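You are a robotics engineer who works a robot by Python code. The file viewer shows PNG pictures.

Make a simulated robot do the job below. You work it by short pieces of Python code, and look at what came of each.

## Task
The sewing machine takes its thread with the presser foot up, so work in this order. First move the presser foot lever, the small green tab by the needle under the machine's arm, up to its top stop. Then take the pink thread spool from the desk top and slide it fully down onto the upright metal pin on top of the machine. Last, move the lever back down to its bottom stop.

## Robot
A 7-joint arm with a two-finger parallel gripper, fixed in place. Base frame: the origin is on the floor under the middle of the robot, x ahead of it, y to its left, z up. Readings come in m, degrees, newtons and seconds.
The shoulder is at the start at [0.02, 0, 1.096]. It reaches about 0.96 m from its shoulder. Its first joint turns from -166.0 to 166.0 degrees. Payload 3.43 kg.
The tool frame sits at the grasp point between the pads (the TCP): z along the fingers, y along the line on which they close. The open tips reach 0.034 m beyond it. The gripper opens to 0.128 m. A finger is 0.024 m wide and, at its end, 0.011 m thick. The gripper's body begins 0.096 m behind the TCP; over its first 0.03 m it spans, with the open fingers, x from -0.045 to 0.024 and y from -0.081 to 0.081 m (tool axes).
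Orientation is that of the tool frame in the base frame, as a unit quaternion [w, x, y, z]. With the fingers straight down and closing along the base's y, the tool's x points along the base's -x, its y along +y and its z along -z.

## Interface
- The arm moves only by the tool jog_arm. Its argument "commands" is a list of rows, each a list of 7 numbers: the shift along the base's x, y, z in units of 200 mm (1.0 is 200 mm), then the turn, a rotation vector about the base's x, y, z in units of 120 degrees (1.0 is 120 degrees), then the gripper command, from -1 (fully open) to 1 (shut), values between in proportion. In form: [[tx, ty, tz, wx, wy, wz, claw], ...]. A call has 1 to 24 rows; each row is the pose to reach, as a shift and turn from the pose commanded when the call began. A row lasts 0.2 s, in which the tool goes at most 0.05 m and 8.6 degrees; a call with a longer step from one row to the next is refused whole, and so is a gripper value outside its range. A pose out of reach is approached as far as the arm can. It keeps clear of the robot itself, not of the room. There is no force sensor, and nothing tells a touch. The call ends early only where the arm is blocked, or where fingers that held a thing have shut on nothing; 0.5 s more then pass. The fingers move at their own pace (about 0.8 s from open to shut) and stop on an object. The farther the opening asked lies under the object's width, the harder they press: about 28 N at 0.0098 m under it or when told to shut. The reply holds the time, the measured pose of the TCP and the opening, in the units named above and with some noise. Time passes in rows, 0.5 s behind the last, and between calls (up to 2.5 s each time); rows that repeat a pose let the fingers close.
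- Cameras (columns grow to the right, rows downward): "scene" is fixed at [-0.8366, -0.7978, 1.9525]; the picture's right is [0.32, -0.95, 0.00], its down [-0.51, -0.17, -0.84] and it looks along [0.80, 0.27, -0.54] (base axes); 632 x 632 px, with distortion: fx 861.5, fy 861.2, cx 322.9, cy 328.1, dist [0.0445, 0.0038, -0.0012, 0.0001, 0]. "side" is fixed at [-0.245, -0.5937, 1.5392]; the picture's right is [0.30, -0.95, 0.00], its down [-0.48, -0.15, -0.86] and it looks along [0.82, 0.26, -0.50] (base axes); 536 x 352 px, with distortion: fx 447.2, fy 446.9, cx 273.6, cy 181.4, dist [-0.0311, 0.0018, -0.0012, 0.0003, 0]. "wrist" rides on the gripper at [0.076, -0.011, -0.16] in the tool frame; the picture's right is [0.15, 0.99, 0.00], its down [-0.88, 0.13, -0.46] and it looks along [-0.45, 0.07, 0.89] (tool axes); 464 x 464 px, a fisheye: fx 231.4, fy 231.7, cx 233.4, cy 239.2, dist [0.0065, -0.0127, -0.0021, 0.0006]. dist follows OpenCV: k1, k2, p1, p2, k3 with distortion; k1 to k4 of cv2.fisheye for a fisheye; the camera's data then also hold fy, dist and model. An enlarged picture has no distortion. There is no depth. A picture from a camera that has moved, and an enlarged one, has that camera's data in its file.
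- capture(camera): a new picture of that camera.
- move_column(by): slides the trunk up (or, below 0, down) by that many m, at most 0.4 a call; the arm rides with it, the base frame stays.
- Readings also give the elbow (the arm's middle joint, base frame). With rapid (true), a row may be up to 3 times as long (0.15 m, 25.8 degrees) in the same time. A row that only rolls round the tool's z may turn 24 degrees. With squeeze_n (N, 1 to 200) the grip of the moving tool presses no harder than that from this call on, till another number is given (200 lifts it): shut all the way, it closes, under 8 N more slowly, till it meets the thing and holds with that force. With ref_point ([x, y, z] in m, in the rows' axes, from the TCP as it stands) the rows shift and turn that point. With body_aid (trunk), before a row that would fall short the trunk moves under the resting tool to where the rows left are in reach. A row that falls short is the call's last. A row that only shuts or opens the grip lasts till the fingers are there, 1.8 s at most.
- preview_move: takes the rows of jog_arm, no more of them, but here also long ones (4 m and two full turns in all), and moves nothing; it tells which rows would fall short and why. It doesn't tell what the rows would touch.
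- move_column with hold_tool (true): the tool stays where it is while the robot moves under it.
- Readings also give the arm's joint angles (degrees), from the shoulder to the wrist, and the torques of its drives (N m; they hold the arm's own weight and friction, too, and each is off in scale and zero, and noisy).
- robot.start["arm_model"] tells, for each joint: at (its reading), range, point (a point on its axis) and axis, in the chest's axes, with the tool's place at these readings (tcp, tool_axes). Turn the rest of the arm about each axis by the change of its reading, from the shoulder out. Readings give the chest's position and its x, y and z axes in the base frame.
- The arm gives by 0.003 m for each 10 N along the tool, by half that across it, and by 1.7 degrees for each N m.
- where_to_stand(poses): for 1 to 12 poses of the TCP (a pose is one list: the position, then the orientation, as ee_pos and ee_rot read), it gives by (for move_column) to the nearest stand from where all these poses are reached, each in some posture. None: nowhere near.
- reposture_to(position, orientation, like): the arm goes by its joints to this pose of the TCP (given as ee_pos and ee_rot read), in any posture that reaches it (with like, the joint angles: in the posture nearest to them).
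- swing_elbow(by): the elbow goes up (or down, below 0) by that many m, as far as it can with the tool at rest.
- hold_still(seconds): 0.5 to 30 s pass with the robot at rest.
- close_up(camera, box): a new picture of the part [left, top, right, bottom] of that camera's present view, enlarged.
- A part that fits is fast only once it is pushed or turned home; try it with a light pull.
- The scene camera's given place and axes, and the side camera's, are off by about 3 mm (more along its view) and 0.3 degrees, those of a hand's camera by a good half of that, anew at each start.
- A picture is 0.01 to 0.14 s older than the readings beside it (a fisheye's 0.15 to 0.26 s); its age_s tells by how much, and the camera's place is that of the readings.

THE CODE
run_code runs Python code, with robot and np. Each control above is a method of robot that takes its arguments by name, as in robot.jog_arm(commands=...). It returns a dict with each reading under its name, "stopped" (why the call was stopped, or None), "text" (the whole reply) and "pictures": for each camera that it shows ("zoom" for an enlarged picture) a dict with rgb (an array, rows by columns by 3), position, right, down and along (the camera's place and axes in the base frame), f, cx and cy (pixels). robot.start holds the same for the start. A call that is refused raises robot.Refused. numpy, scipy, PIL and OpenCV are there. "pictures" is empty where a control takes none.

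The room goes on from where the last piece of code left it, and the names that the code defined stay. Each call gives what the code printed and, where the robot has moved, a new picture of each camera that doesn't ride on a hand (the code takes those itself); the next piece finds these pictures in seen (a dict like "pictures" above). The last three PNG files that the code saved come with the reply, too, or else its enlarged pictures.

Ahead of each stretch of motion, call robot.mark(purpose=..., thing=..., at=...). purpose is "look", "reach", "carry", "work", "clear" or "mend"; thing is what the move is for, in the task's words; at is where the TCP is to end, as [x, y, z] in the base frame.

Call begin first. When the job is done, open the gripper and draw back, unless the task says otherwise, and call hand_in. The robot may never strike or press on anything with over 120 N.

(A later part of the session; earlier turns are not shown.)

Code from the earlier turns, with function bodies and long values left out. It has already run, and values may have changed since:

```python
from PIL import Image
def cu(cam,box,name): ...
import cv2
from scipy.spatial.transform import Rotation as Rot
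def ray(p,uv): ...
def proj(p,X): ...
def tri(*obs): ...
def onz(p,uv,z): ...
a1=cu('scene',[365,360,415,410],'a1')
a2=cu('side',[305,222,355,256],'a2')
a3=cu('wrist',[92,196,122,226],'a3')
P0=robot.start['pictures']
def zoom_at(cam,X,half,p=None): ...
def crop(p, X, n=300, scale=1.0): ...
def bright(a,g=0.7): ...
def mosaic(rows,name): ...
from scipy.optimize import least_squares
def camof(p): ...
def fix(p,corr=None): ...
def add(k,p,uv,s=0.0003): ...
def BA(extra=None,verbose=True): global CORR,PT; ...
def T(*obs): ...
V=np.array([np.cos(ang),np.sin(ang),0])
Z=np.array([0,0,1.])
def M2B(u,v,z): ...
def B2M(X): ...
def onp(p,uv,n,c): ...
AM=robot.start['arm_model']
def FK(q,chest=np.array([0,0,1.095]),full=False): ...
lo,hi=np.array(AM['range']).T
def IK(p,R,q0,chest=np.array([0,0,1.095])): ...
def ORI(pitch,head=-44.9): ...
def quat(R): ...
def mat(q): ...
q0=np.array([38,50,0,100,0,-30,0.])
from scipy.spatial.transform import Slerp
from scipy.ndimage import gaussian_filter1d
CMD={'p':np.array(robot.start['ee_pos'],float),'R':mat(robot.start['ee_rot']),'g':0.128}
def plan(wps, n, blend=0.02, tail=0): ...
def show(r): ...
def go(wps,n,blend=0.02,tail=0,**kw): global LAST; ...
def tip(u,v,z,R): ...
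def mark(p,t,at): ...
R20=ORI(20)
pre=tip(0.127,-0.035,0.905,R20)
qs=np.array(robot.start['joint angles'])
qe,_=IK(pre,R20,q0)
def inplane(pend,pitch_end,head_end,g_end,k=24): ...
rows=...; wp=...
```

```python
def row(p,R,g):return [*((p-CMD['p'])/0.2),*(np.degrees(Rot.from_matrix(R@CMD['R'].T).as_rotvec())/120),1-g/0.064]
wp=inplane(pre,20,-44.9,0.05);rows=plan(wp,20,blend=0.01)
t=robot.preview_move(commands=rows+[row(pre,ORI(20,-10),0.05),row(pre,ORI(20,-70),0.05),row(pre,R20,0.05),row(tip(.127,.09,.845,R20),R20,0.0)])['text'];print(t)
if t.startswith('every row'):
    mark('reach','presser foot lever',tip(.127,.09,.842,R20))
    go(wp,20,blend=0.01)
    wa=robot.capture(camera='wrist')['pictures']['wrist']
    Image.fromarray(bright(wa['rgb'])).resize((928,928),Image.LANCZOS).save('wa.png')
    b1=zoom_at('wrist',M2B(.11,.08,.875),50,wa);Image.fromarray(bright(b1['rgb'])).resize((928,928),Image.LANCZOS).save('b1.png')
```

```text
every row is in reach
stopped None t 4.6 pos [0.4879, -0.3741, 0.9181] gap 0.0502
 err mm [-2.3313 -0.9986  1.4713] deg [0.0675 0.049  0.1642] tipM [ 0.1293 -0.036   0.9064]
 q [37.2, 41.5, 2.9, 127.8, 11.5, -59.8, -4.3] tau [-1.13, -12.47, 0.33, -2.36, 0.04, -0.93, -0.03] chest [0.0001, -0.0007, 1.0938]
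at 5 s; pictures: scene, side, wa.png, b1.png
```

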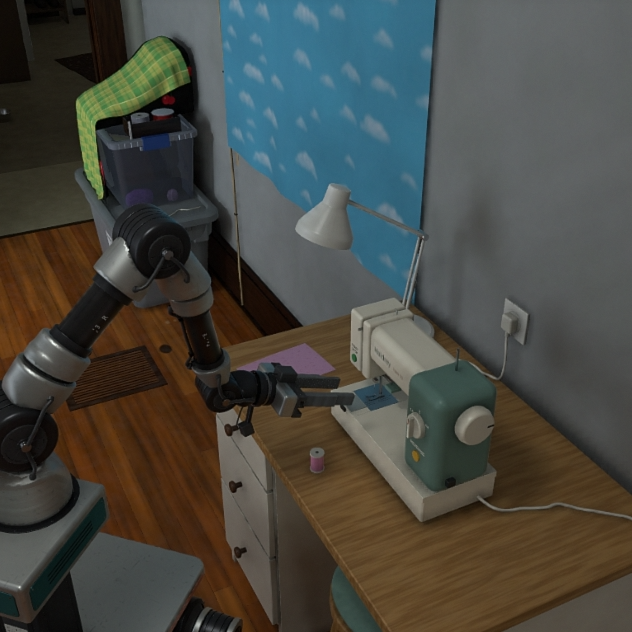

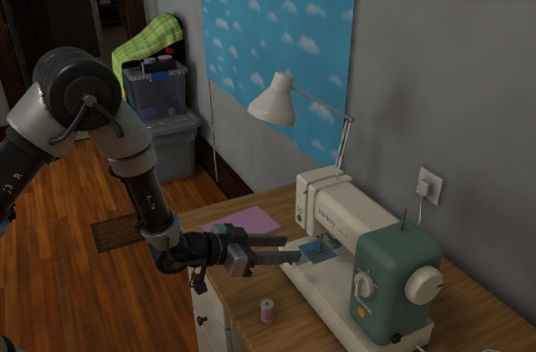

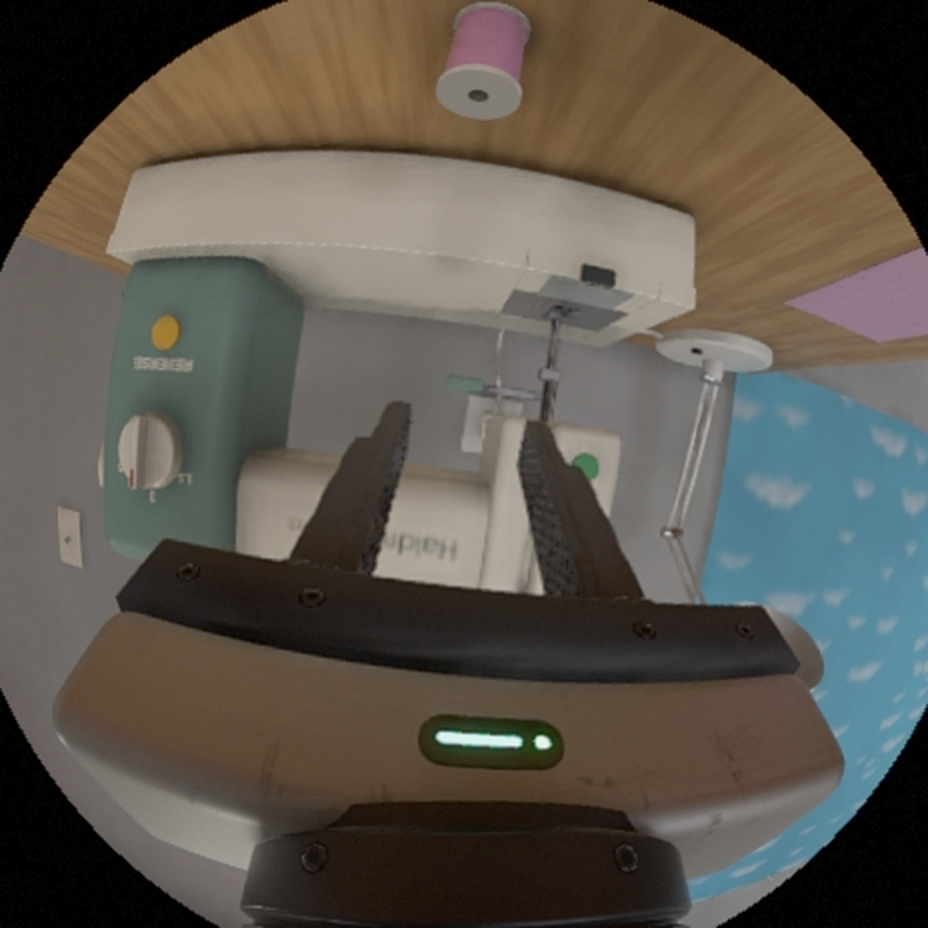

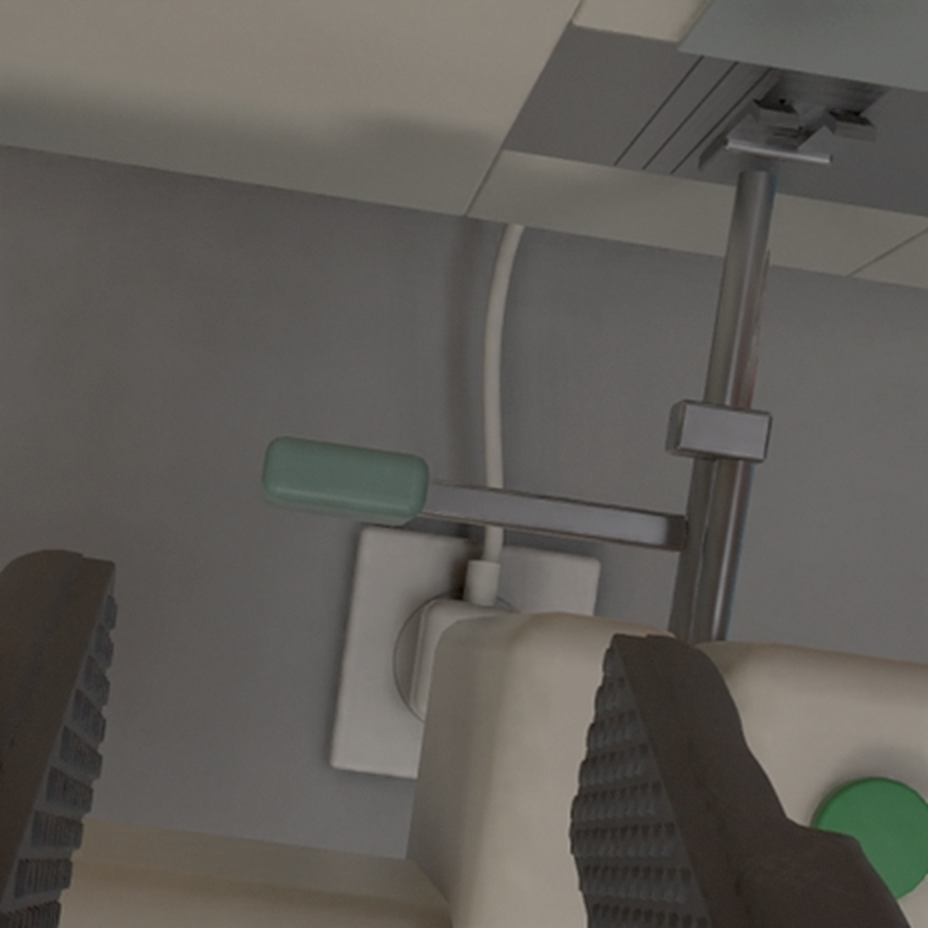

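```python
r=robot.capture(camera='wrist');wa=r['pictures']['wrist'];print(r['text'])
def zw(X,half,p=None,n=464,s=1.0):
    q=zoom_at('wrist',X,half,p);return q
def save(q,name,s=2):
    a=bright(q['rgb']);Image.fromarray(a).resize((a.shape[1]*s,a.shape[0]*s),Image.LANCZOS).save(name+'.png')
b1=zoom_at('wrist',M2B(.11,.08,.875),50,wa);save(b1,'b1')
D={}
for k,hf in (('spool',36),('rev',30),('plFR',30),('pap4',30)):
    q=zoom_at('wrist',PT[k],hf,wa);D[k]=crop(q,PT[k],300,1.0);print(k,q['position'],q['along'])
mosaic([[D['spool'],D['rev']],[D['plFR'],D['pap4']]],'m1')
```

```text
taken
spool [ 0.3568 -0.2573  0.9013] [ 0.7496 -0.6512  0.118 ]
rev [ 0.3568 -0.2573  0.9013] [ 0.7496 -0.6512  0.118 ]
plFR [ 0.3568 -0.2573  0.9013] [ 0.7496 -0.6512  0.118 ]
pap4 [ 0.3568 -0.2573  0.9013] [ 0.7496 -0.6512  0.118 ]
at 5 s; pictures: b1.png, m1.png
```

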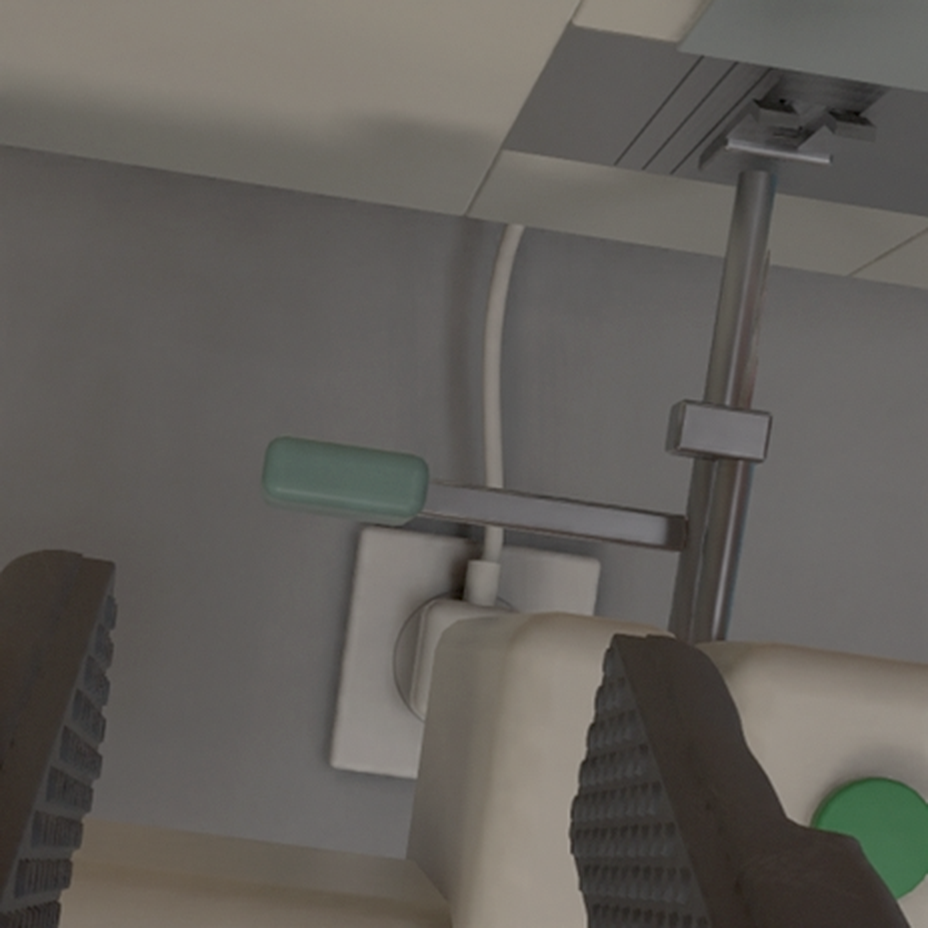

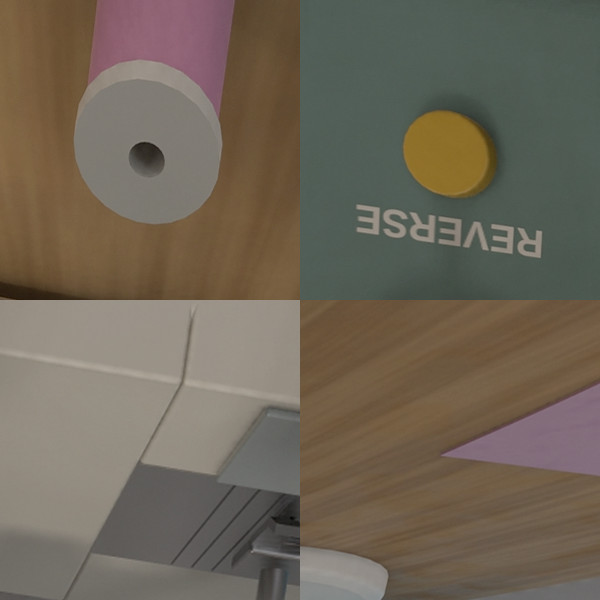

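```python
add('spool',D['spool'],(146.5,159.5),0.0004);add('rev',D['rev'],(146,153),0.0004);add('plFR',D['plFR'],(140,162.5),0.0005);add('pap4',D['pap4'],(141,155),0.0006)
BA()
for k,uv,v in [('tab bottom',(352,445),0.07),('tab top',(345,508),0.07),('tab right',(263,470),0.07),('tab left',(428,485),0.07),('bar top',(600,539),0.082),('bar bottom',(600,505),0.082),('head bottom',(560,614),0.04),('head bottom back',(470,618),0.135),('head right back',(425,750),0.135),('arm under back',(200,830),0.13),('arm under front',(200,880),0.04)]:
    print(k,onp(b1,np.array(uv)/2-0.25,V,v))
print('tab FR top',B2M(T((a1,(328,384)),(a2,(293,252)),(a3,(227,209)))[0]))
print('tab FL top',B2M(T((a1,(258,314)),(a2,(239,203)),(a3,(270,256)))[0]))
Rm=mat(LAST['ee_rot']);print('cam from readings',np.array(LAST['ee_pos'])+Rm@(mat(robot.start['ee_rot']).T@(P0['wrist']['position']-robot.start['ee_pos'])))
```

```text
cost 12.801284990129991 {'scene': (array([ 0.9383, -0.9708,  0.7793]), array([0.0859, 0.0817, 0.189 ])), 'side': (array([-0.211 ,  3.1352, -1.7622]), array([-0.0347, -0.1188,  0.0768])), 'wrist': (array([-0.0611, -0.2901, -1.8366]), array([0.0388, 0.0308, 0.0986]))}
f1 [ 0.398  -0.0397  1.2928] [0.646  0.6188 0.5782]
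f2 [ 0.3983 -0.1792  1.2928] [0.8961 0.7698 0.7241]
pap1 [ 0.642  -0.1654  0.7411] [0.8386 0.9052 1.0146]
pap2 [ 0.7275 -0.0558  0.7411] [0.9578 1.0074 1.0628]
pap3 [ 0.8853 -0.177   0.7412] [1.2033 0.9993 1.088 ]
pap4 [ 0.7989 -0.2873  0.7414] [1.0498 0.9203 1.0187]
pin [ 0.4839 -0.62    1.0738] [0.6265 0.8487 0.5363]
pinb [ 0.4839 -0.62    1.0246] [0.6513 0.8648 0.7813]
plFR [ 0.5815 -0.4342  0.8107] [0.7135 0.8463 0.7435]
rev [ 0.4086 -0.5694  0.8645] [0.5461 0.8867 0.6396]
spool [ 0.4495 -0.3572  0.7833] [0.6847 0.8051 0.7805]
tab bottom [0.1273 0.07   0.8694]
tab top [0.127  0.07   0.8792]
tab right [0.1405 0.07   0.8752]
tab left [0.1146 0.07   0.8738]
bar top [0.0844 0.082  0.8775]
bar bottom [0.0853 0.082  0.8721]
head bottom [0.0956 0.04   0.8918]
head bottom back [0.098  0.135  0.8919]
head right back [0.1031 0.135  0.9179]
arm under back [0.1438 0.13   0.9384]
arm under front [0.1418 0.04   0.9366]
tab FR top [0.1369 0.069  0.8772]
tab FL top [0.1156 0.0689 0.8778]
cam from readings [ 0.3551 -0.2582  0.9026]
at 5 s; pictures: none, as the robot has not moved
```

```python
mark('reach','presser foot lever',tip(.1275,.085,.843,R20))
go([(tip(.1275,.04,.850,R20),R20,0.0),(tip(.1275,.085,.843,R20),R20,0.0)],9,blend=0.015)
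def tabpic(name):
    w=robot.capture(camera='wrist')['pictures']['wrist']
    q=zoom_at('wrist',M2B(.10,.08,.865),75,w);save(q,name);return q
c0=tabpic('c0')
mark('work','presser foot lever',tip(.1275,.085,.861,R20))
go([(tip(.1275,.085,.861,R20),R20,0.0)],5)
c1=tabpic('c1')
e1=cu('side',[305,222,355,256],'e1')
```

```text
stopped None t 6.8 pos [0.5735, -0.4582, 0.8556] gap 0.0001
 err mm [-1.3791 -0.0399  0.9713] deg [-0.1669 -0.0268  0.032 ] tipM [0.1285 0.0841 0.844 ]
 q [38.0, 58.1, 1.3, 100.9, 9.9, -49.5, -5.0] tau [-0.24, -16.03, 0.24, -3.53, -0.02, -0.81, -0.02] chest [0.0001, -0.0007, 1.0938]
stopped None t 8.3 pos [0.5732, -0.4566, 0.8694] gap 0.0001
 err mm [-1.6791  1.5601 -3.2287] deg [0.0775 0.3191 0.0892] tipM [0.1276 0.0827 0.8576]
 q [38.7, 55.9, 2.1, 101.9, 10.1, -48.0, -6.0] tau [0.57, -21.37, 0.04, -6.4, -0.01, -2.55, -0.03] chest [-0.0002, -0.0005, 1.0951]
at 8 s; pictures: scene, side, c0.png, c1.png, e1.png
```

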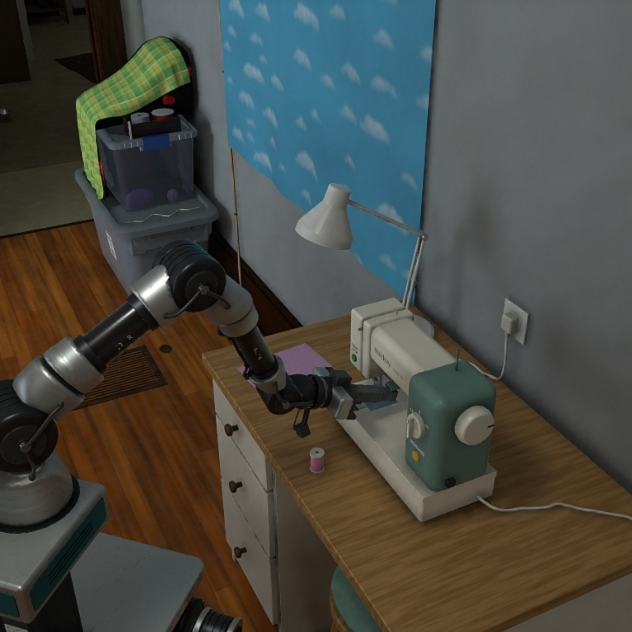

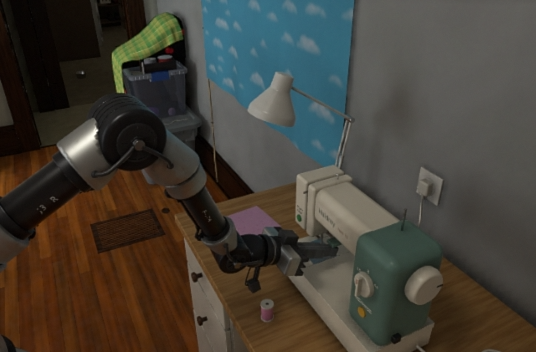

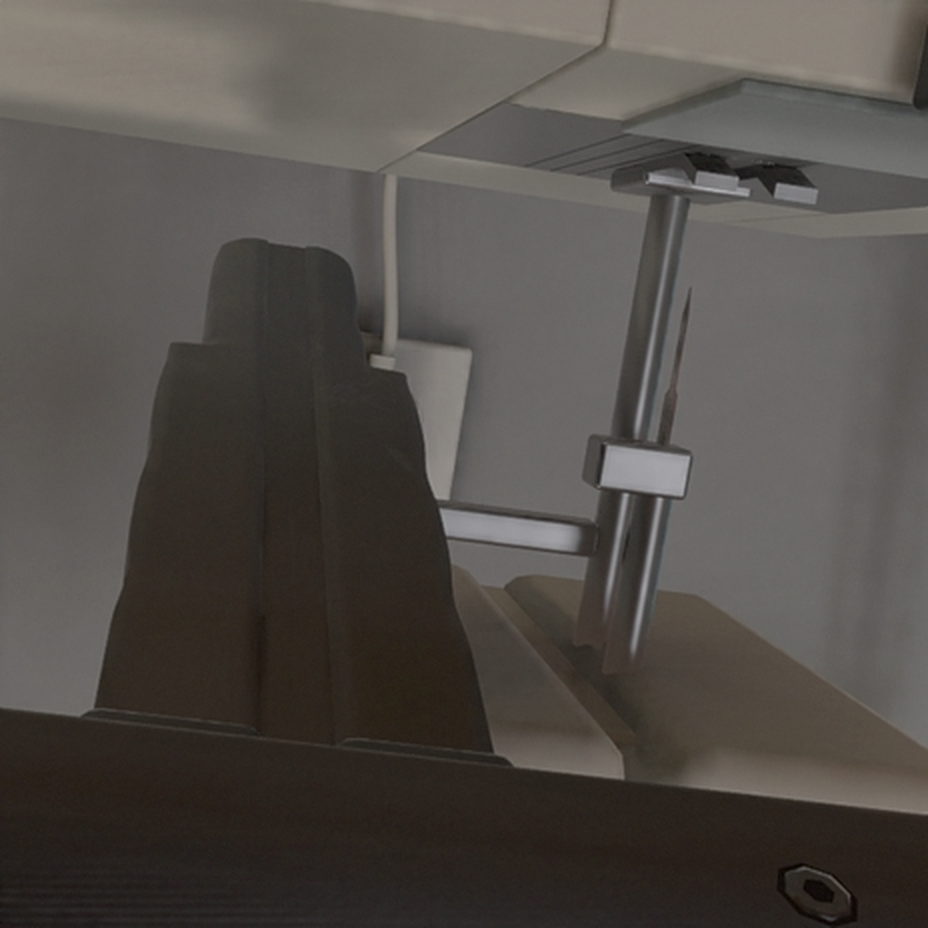

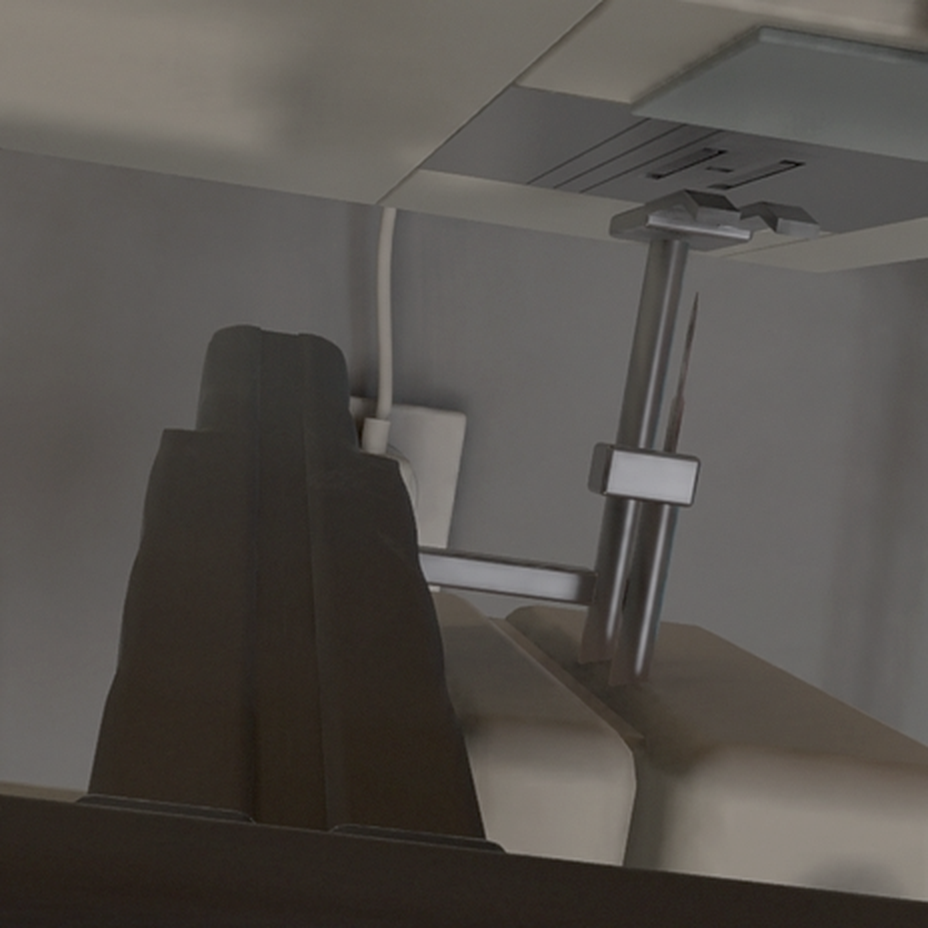

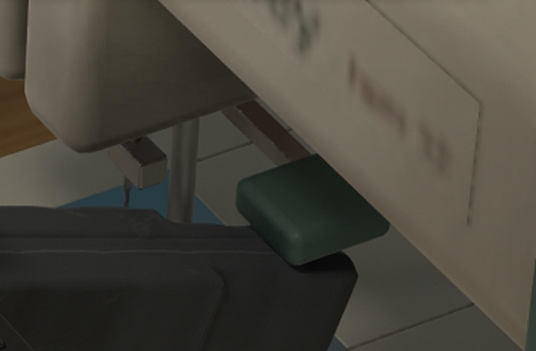

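```python
def rise(name=None):
    r=robot.close_up(camera='side',box=[305,222,355,256]);q=r['pictures']['zoom']
    if name:save(q,name)
    def gm(a):
        a=a.astype(np.float32);return cv2.GaussianBlur(np.clip((a[...,1]-np.maximum(a[...,0],a[...,2]))/(a[...,1]+10),0,0.08),(0,0),1.5)
    def gr(a):return cv2.GaussianBlur(a[...,1].astype(np.float32),(0,0),1)
    out=[]
    for F,(x0,y0,x1,y1) in ((gm,(225,180,320,292)),(gr,(262,215,315,258))):
        t=F(a2['rgb'])[y0:y1,x0:x1];s=cv2.matchTemplate(F(q['rgb'])[y0-80:y1+8,x0-6:x1+14],t,cv2.TM_CCOEFF_NORMED)
        j,i=np.unravel_index(s.argmax(),s.shape);dj=0
        if 0<j<s.shape[0]-1:dj=0.5*(s[j-1,i]-s[j+1,i])/(s[j-1,i]-2*s[j,i]+s[j+1,i])
        k=(proj(a2,M2B(.137,.07,.887))-proj(a2,M2B(.137,.07,.877)))[1]/10
        out.append((round(float((j+dj-80)/k),2),round(float(s.max()),2)))
    print('rise mm',out,{k:r.get(k) for k in ('ee_pos','joint torques','time')})
rise('e1')
w=robot.capture(camera='wrist')['pictures']['wrist']
CAMT=mat(robot.start['ee_rot']).T@(P0['wrist']['position']-robot.start['ee_pos'])
print(w['position'],CMD['p']+CMD['R']@CAMT)
```

```text
rise mm [(5.83, 0.97), (13.57, 0.93)] {'ee_pos': None, 'joint torques': None, 'time': None}
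[ 0.4411 -0.3416  0.8523] [ 0.4424 -0.3419  0.8568]
at 8 s; pictures: e1.png
```

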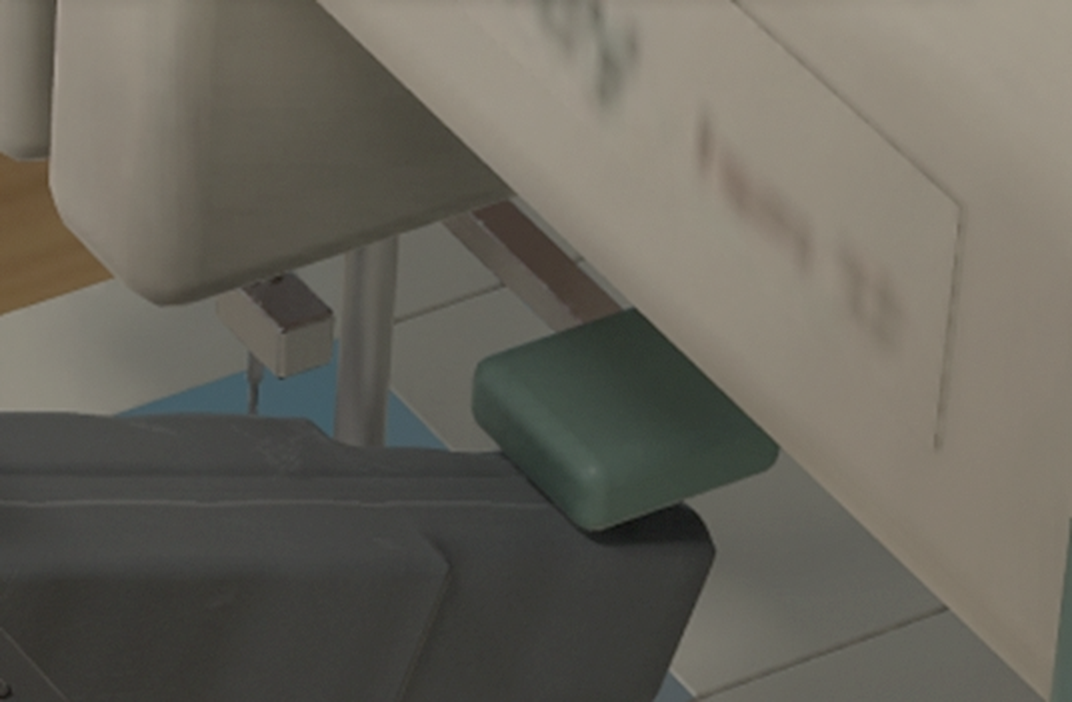

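```python
mark('work','presser foot lever',tip(.1275,.085,.868,R20))
go([(tip(.1275,.085,.868,R20),R20,0.0)],3)
rise('e1');c2=tabpic('c2');print(c2['position'],CMD['p']+CMD['R']@CAMT)
```

```text
stopped None t 9.2 pos [0.573, -0.4568, 0.8758] gap 0.0001
 err mm [-1.8791  1.3601 -3.8287] deg [0.3218 0.4925 0.0488] tipM [0.1279 0.0826 0.8639]
 q [38.7, 54.9, 2.2, 102.5, 10.3, -47.4, -6.2] tau [-0.77, -24.26, 0.32, -8.5, -0.15, -3.35, -0.07] chest [-0.0, -0.0007, 1.0951]
rise mm [(10.45, 0.93), (16.32, 0.93)] {'ee_pos': None, 'joint torques': None, 'time': None}
[ 0.4403 -0.3404  0.8587] [ 0.4424 -0.3419  0.8638]
at 9 s; pictures: scene, side, e1.png, c2.png
```

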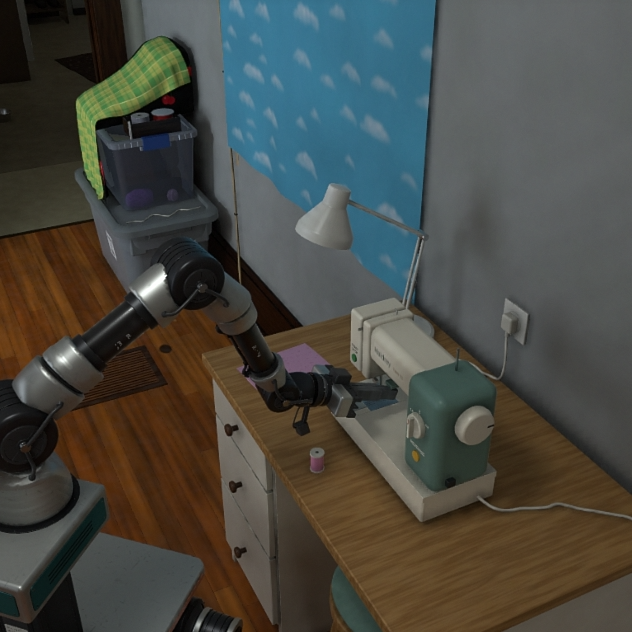

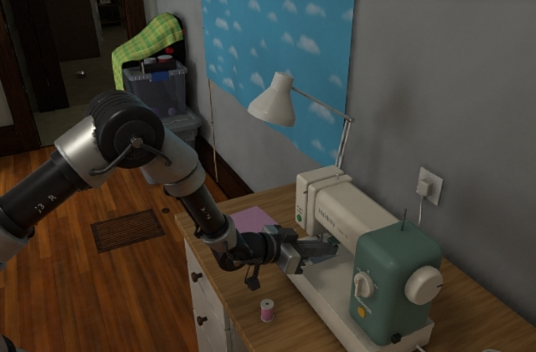

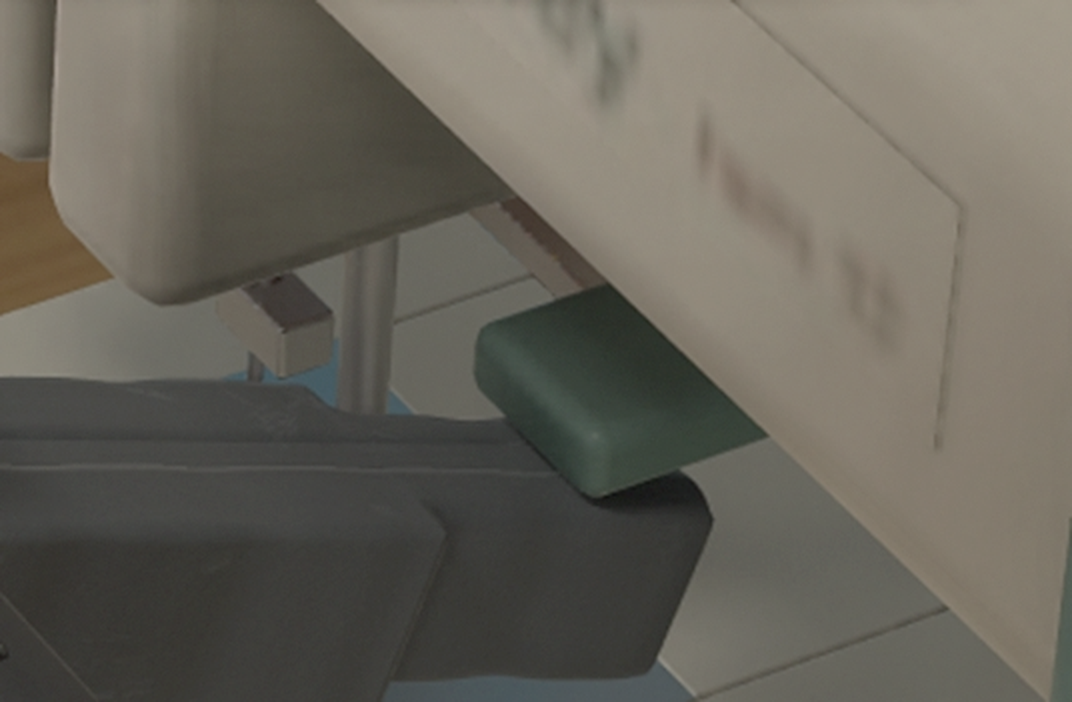

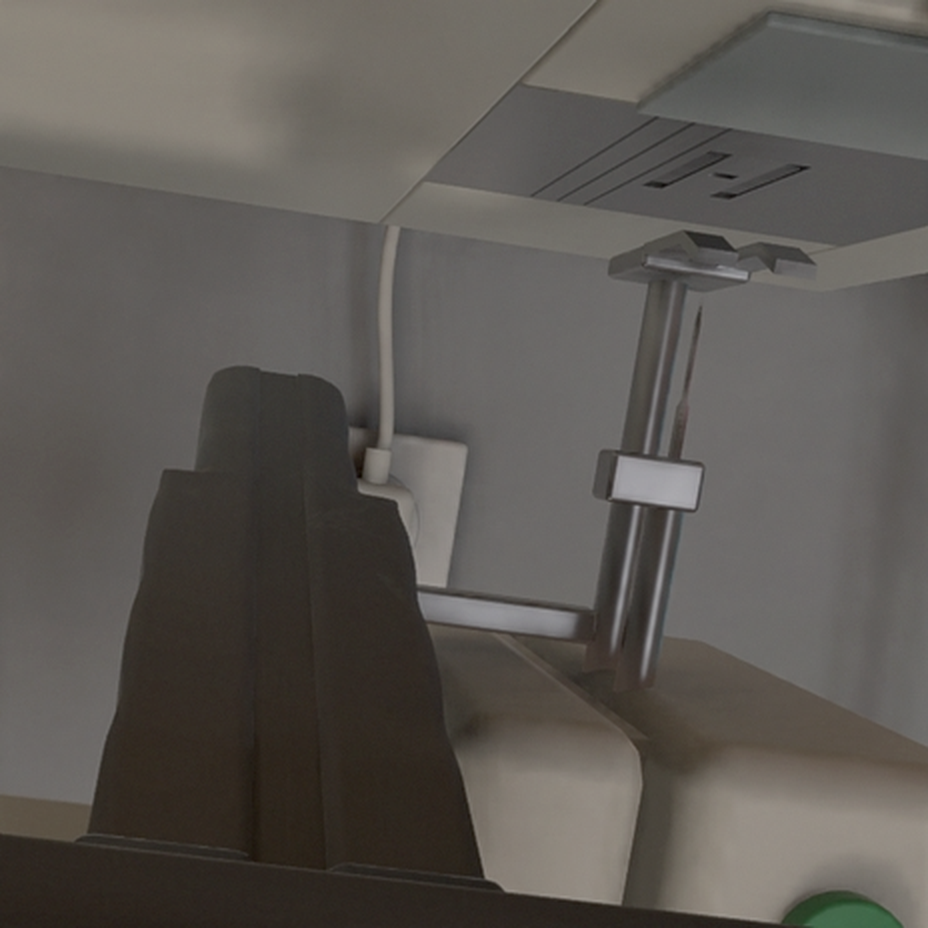

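```python
mark('work','presser foot lever',tip(.1275,.085,.872,R20))
go([(tip(.1275,.085,.872,R20),R20,0.0)],2)
rise('e1');c3=tabpic('c3');print(c3['position'],CMD['p']+CMD['R']@CAMT)
```

```text
stopped None t 9.9 pos [0.5727, -0.4563, 0.8763] gap 0.0001
 err mm [-2.1791  1.8601 -7.3287] deg [ 0.7238  0.8752 -0.0927] tipM [0.1278 0.0819 0.864 ]
 q [38.7, 54.6, 2.1, 102.6, 10.4, -46.7, -6.2] tau [-0.95, -27.61, 0.09, -10.49, -0.3, -4.56, -0.07] chest [0.0002, -0.0009, 1.0951]
rise mm [(10.45, 0.92), (16.38, 0.93)] {'ee_pos': None, 'joint torques': None, 'time': None}
[ 0.4403 -0.3396  0.8617] [ 0.4424 -0.3419  0.8678]
at 10 s; pictures: scene, side, e1.png, c3.png
```

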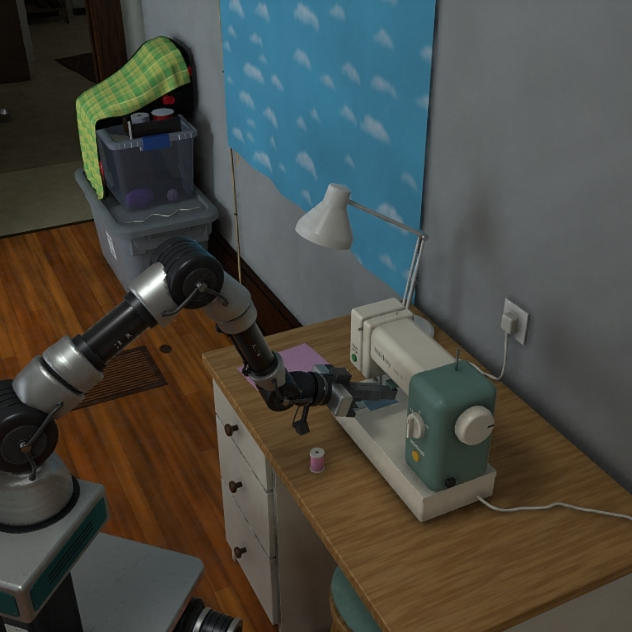

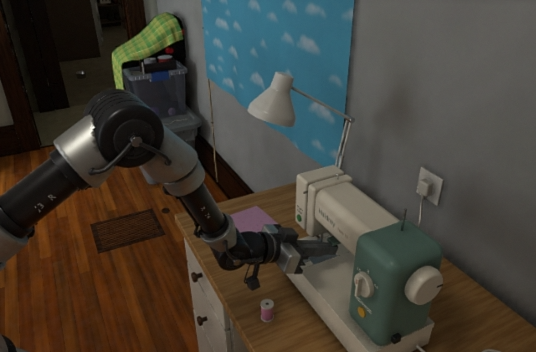

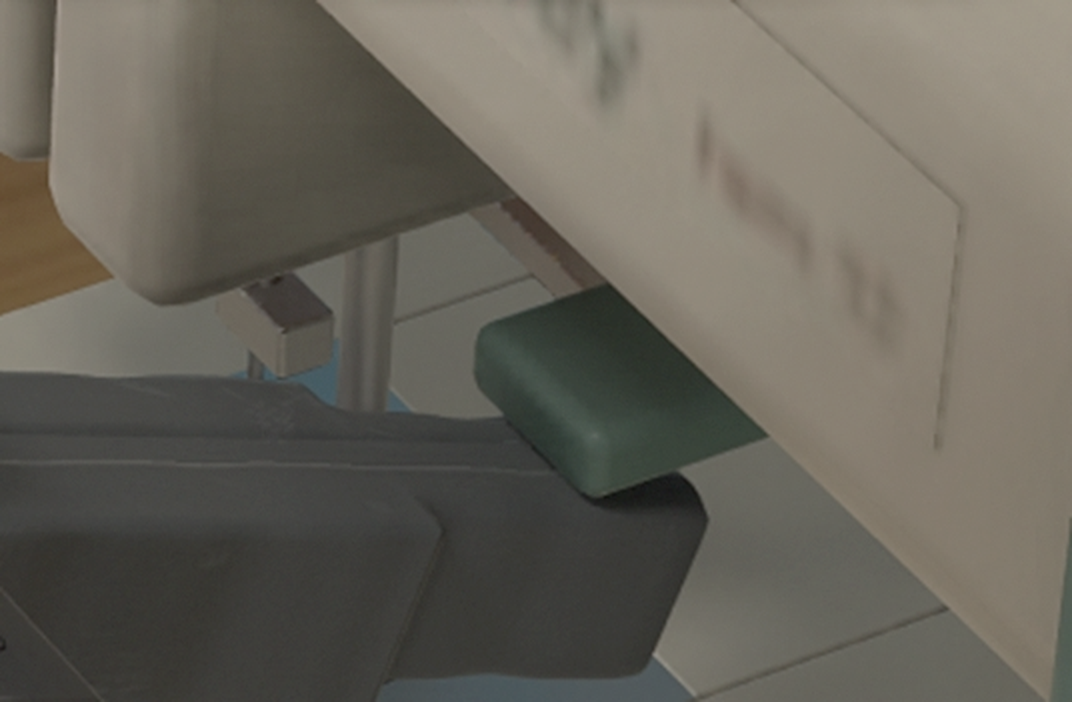

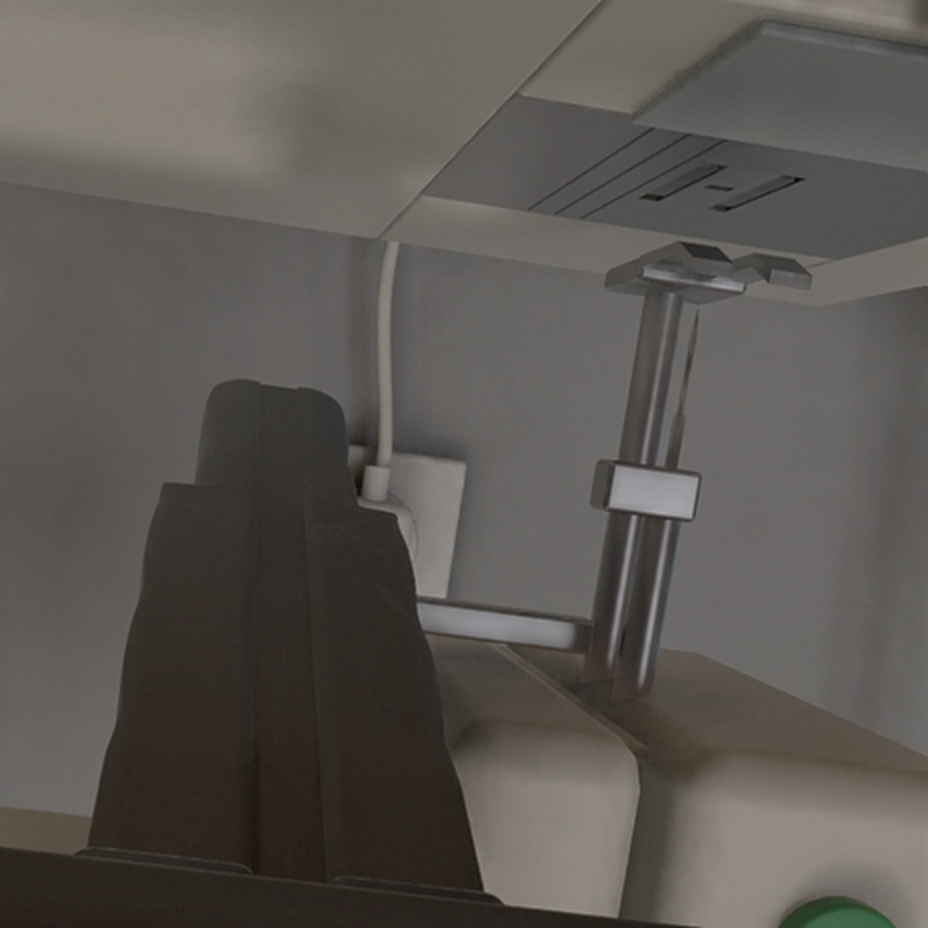

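```python
RS=ORI(20,-43)
GS=np.array([0.4497,-0.3572,0.762]);GO=0.018
tS=GS-GO*RS[:,2]
wp1=[(tip(.1275,.074,.857,R20),R20,0.0),(tip(.1285,.04,.855,R20),R20,0.01)]
wp2=[(tip(.140,-.055,.848,RS),RS,0.055),(tS+[0,0,0.04],RS,0.06),(tS,RS,0.06)]
t=robot.preview_move(commands=plan(wp1+wp2,18,0.012))['text'];print(t)
if t.startswith('every row'):
    mark('clear','presser foot lever',wp1[-1][0]);go(wp1,4,0.005)
    rise()
    mark('reach','pink thread spool',tS);go(wp2,12,0.02)
    rise()
    wb=robot.capture(camera='wrist')['pictures']['wrist']
    s1=zoom_at('wrist',GS,60,wb);save(s1,'s1')
    s2=zoom_at('side',GS,30);save(s2,'s2')
```

```text
every row is in reach
stopped None t 11.4 pos [0.5426, -0.4269, 0.8664] gap 0.0103
 err mm [ 0.302   0.2043 -0.2287] deg [-0.1922 -0.0875 -0.0038] tipM [0.1282 0.0401 0.8549]
 q [38.2, 53.8, 2.2, 110.7, 9.9, -55.1, -4.7] tau [-0.22, -15.19, 0.36, -3.15, 0.05, -0.91, 0.01] chest [-0.0005, -0.0003, 1.0952]
rise mm [(10.75, 0.97), (10.97, 0.99)] {'ee_pos': None, 'joint torques': None, 'time': None}
stopped None t 14.4 pos [0.437, -0.3454, 0.769] gap 0.0592
 err mm [-0.3295  0.2644  0.8436] deg [-0.0971 -0.0063 -0.0259] tipM [ 0.1439 -0.0923  0.7574]
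 q [39.1, 67.1, 1.8, 125.3, 5.0, -82.6, -0.7] tau [-0.8, -13.15, 0.62, -0.38, 0.08, -0.8, 0.01] chest [0.0005, -0.0006, 1.0963]
rise mm [(10.75, 0.96), (10.82, 0.99)] {'ee_pos': None, 'joint torques': None, 'time': None}
at 14 s; pictures: scene, side, s1.png, s2.png
```

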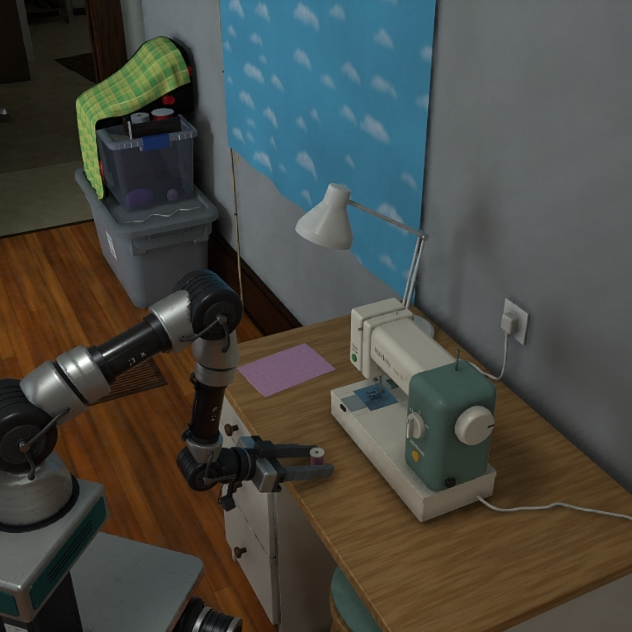

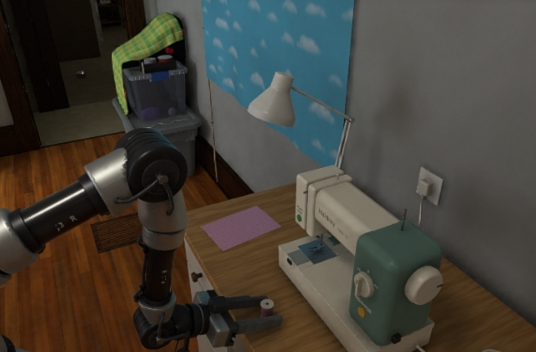

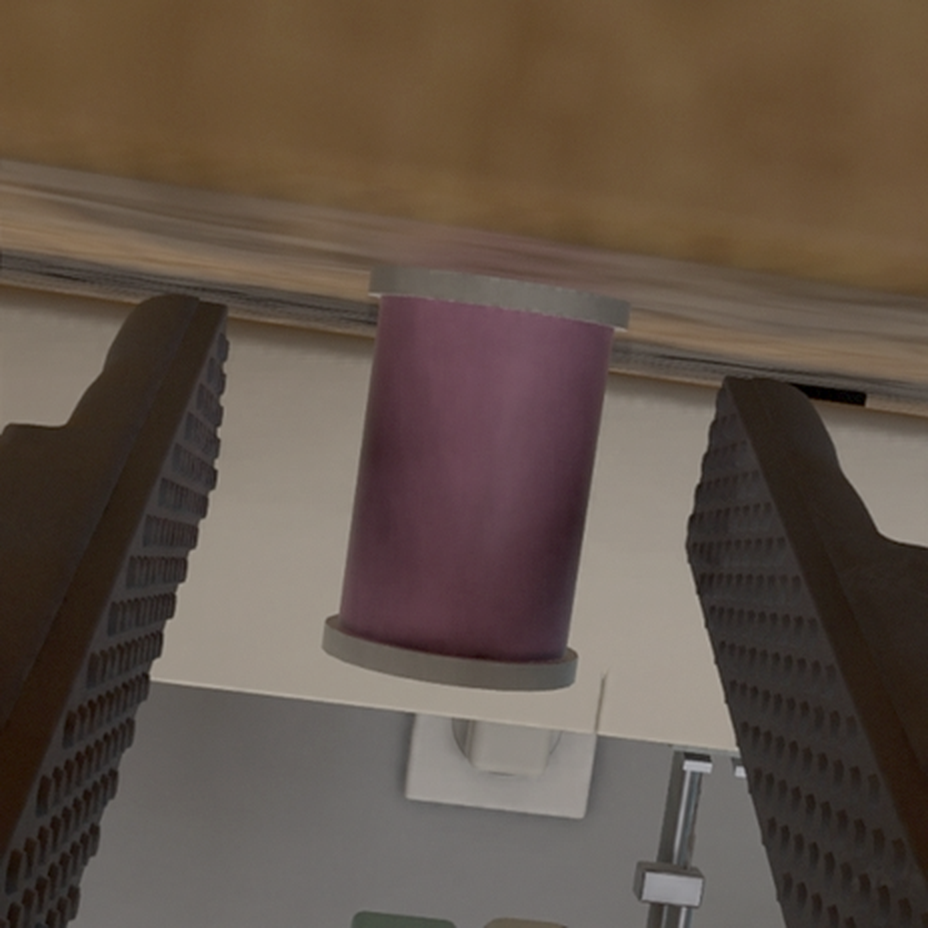

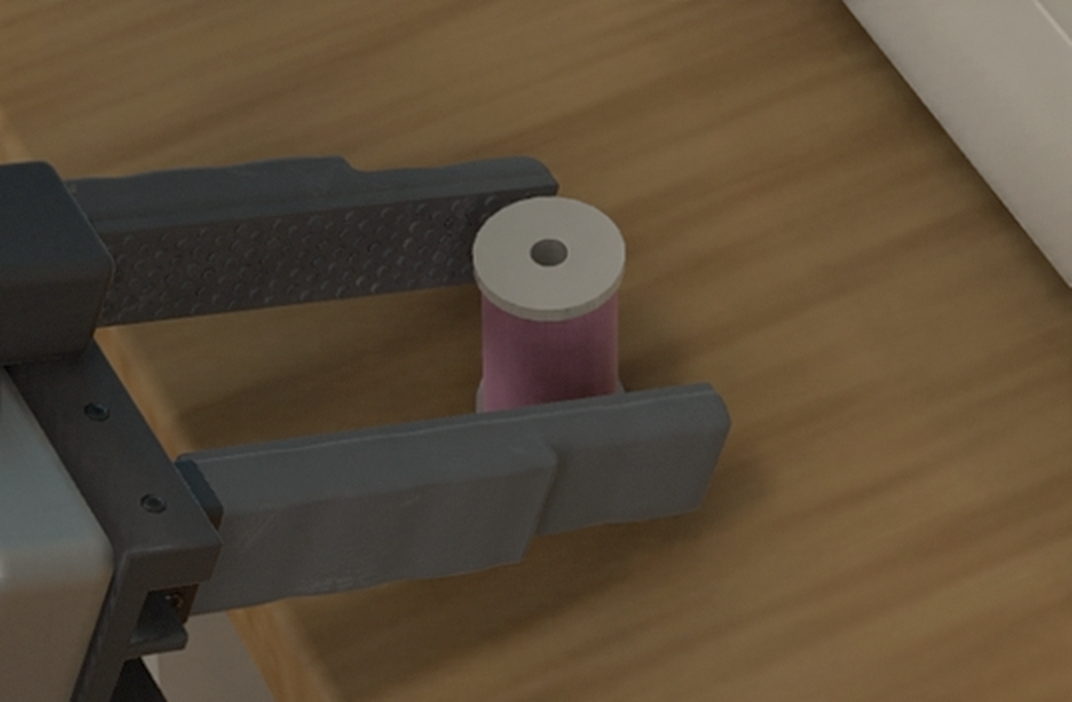

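```python
for uv in ((500,293),(450,655)):
    o,d=ray(fix(s1),np.array(uv)/2-.25);hh=np.cross(RS[:,1],Z);X=o+d*((GS-o)@hh)/(d@hh);print(X,'lateral mm',(X-tS)@RS[:,1]*1000)
mark('reach','pink thread spool',tS)
r=robot.jog_arm(commands=[[0,0,0,0,0,0,1.0]],squeeze_n=20);CMD['g']=0.0;show(r);LAST=r
wb2=robot.capture(camera='wrist')['pictures']['wrist']
s3=zoom_at('wrist',GS,60,wb);save(s3,'s3')
s4=zoom_at('side',GS,30);save(s4,'s4')
```

```text
[ 0.4507 -0.3562  0.7405] lateral mm 1.4100894806651385
[ 0.4507 -0.3561  0.7828] lateral mm 1.4392632160051104
stopped None t 15.7 pos [0.4371, -0.3455, 0.7687] gap 0.027
 err mm [-0.2295  0.1644  0.5436] deg [-0.0971 -0.0063 -0.0259] tipM [ 0.1439 -0.0921  0.7571]
 q [39.1, 67.2, 1.8, 125.2, 5.0, -82.5, -0.7] tau [-0.61, -13.61, 0.8, -0.05, 0.05, -0.92, 0.05] chest [0.0005, -0.0006, 1.0963]
at 16 s; pictures: scene, side, s3.png, s4.png
```

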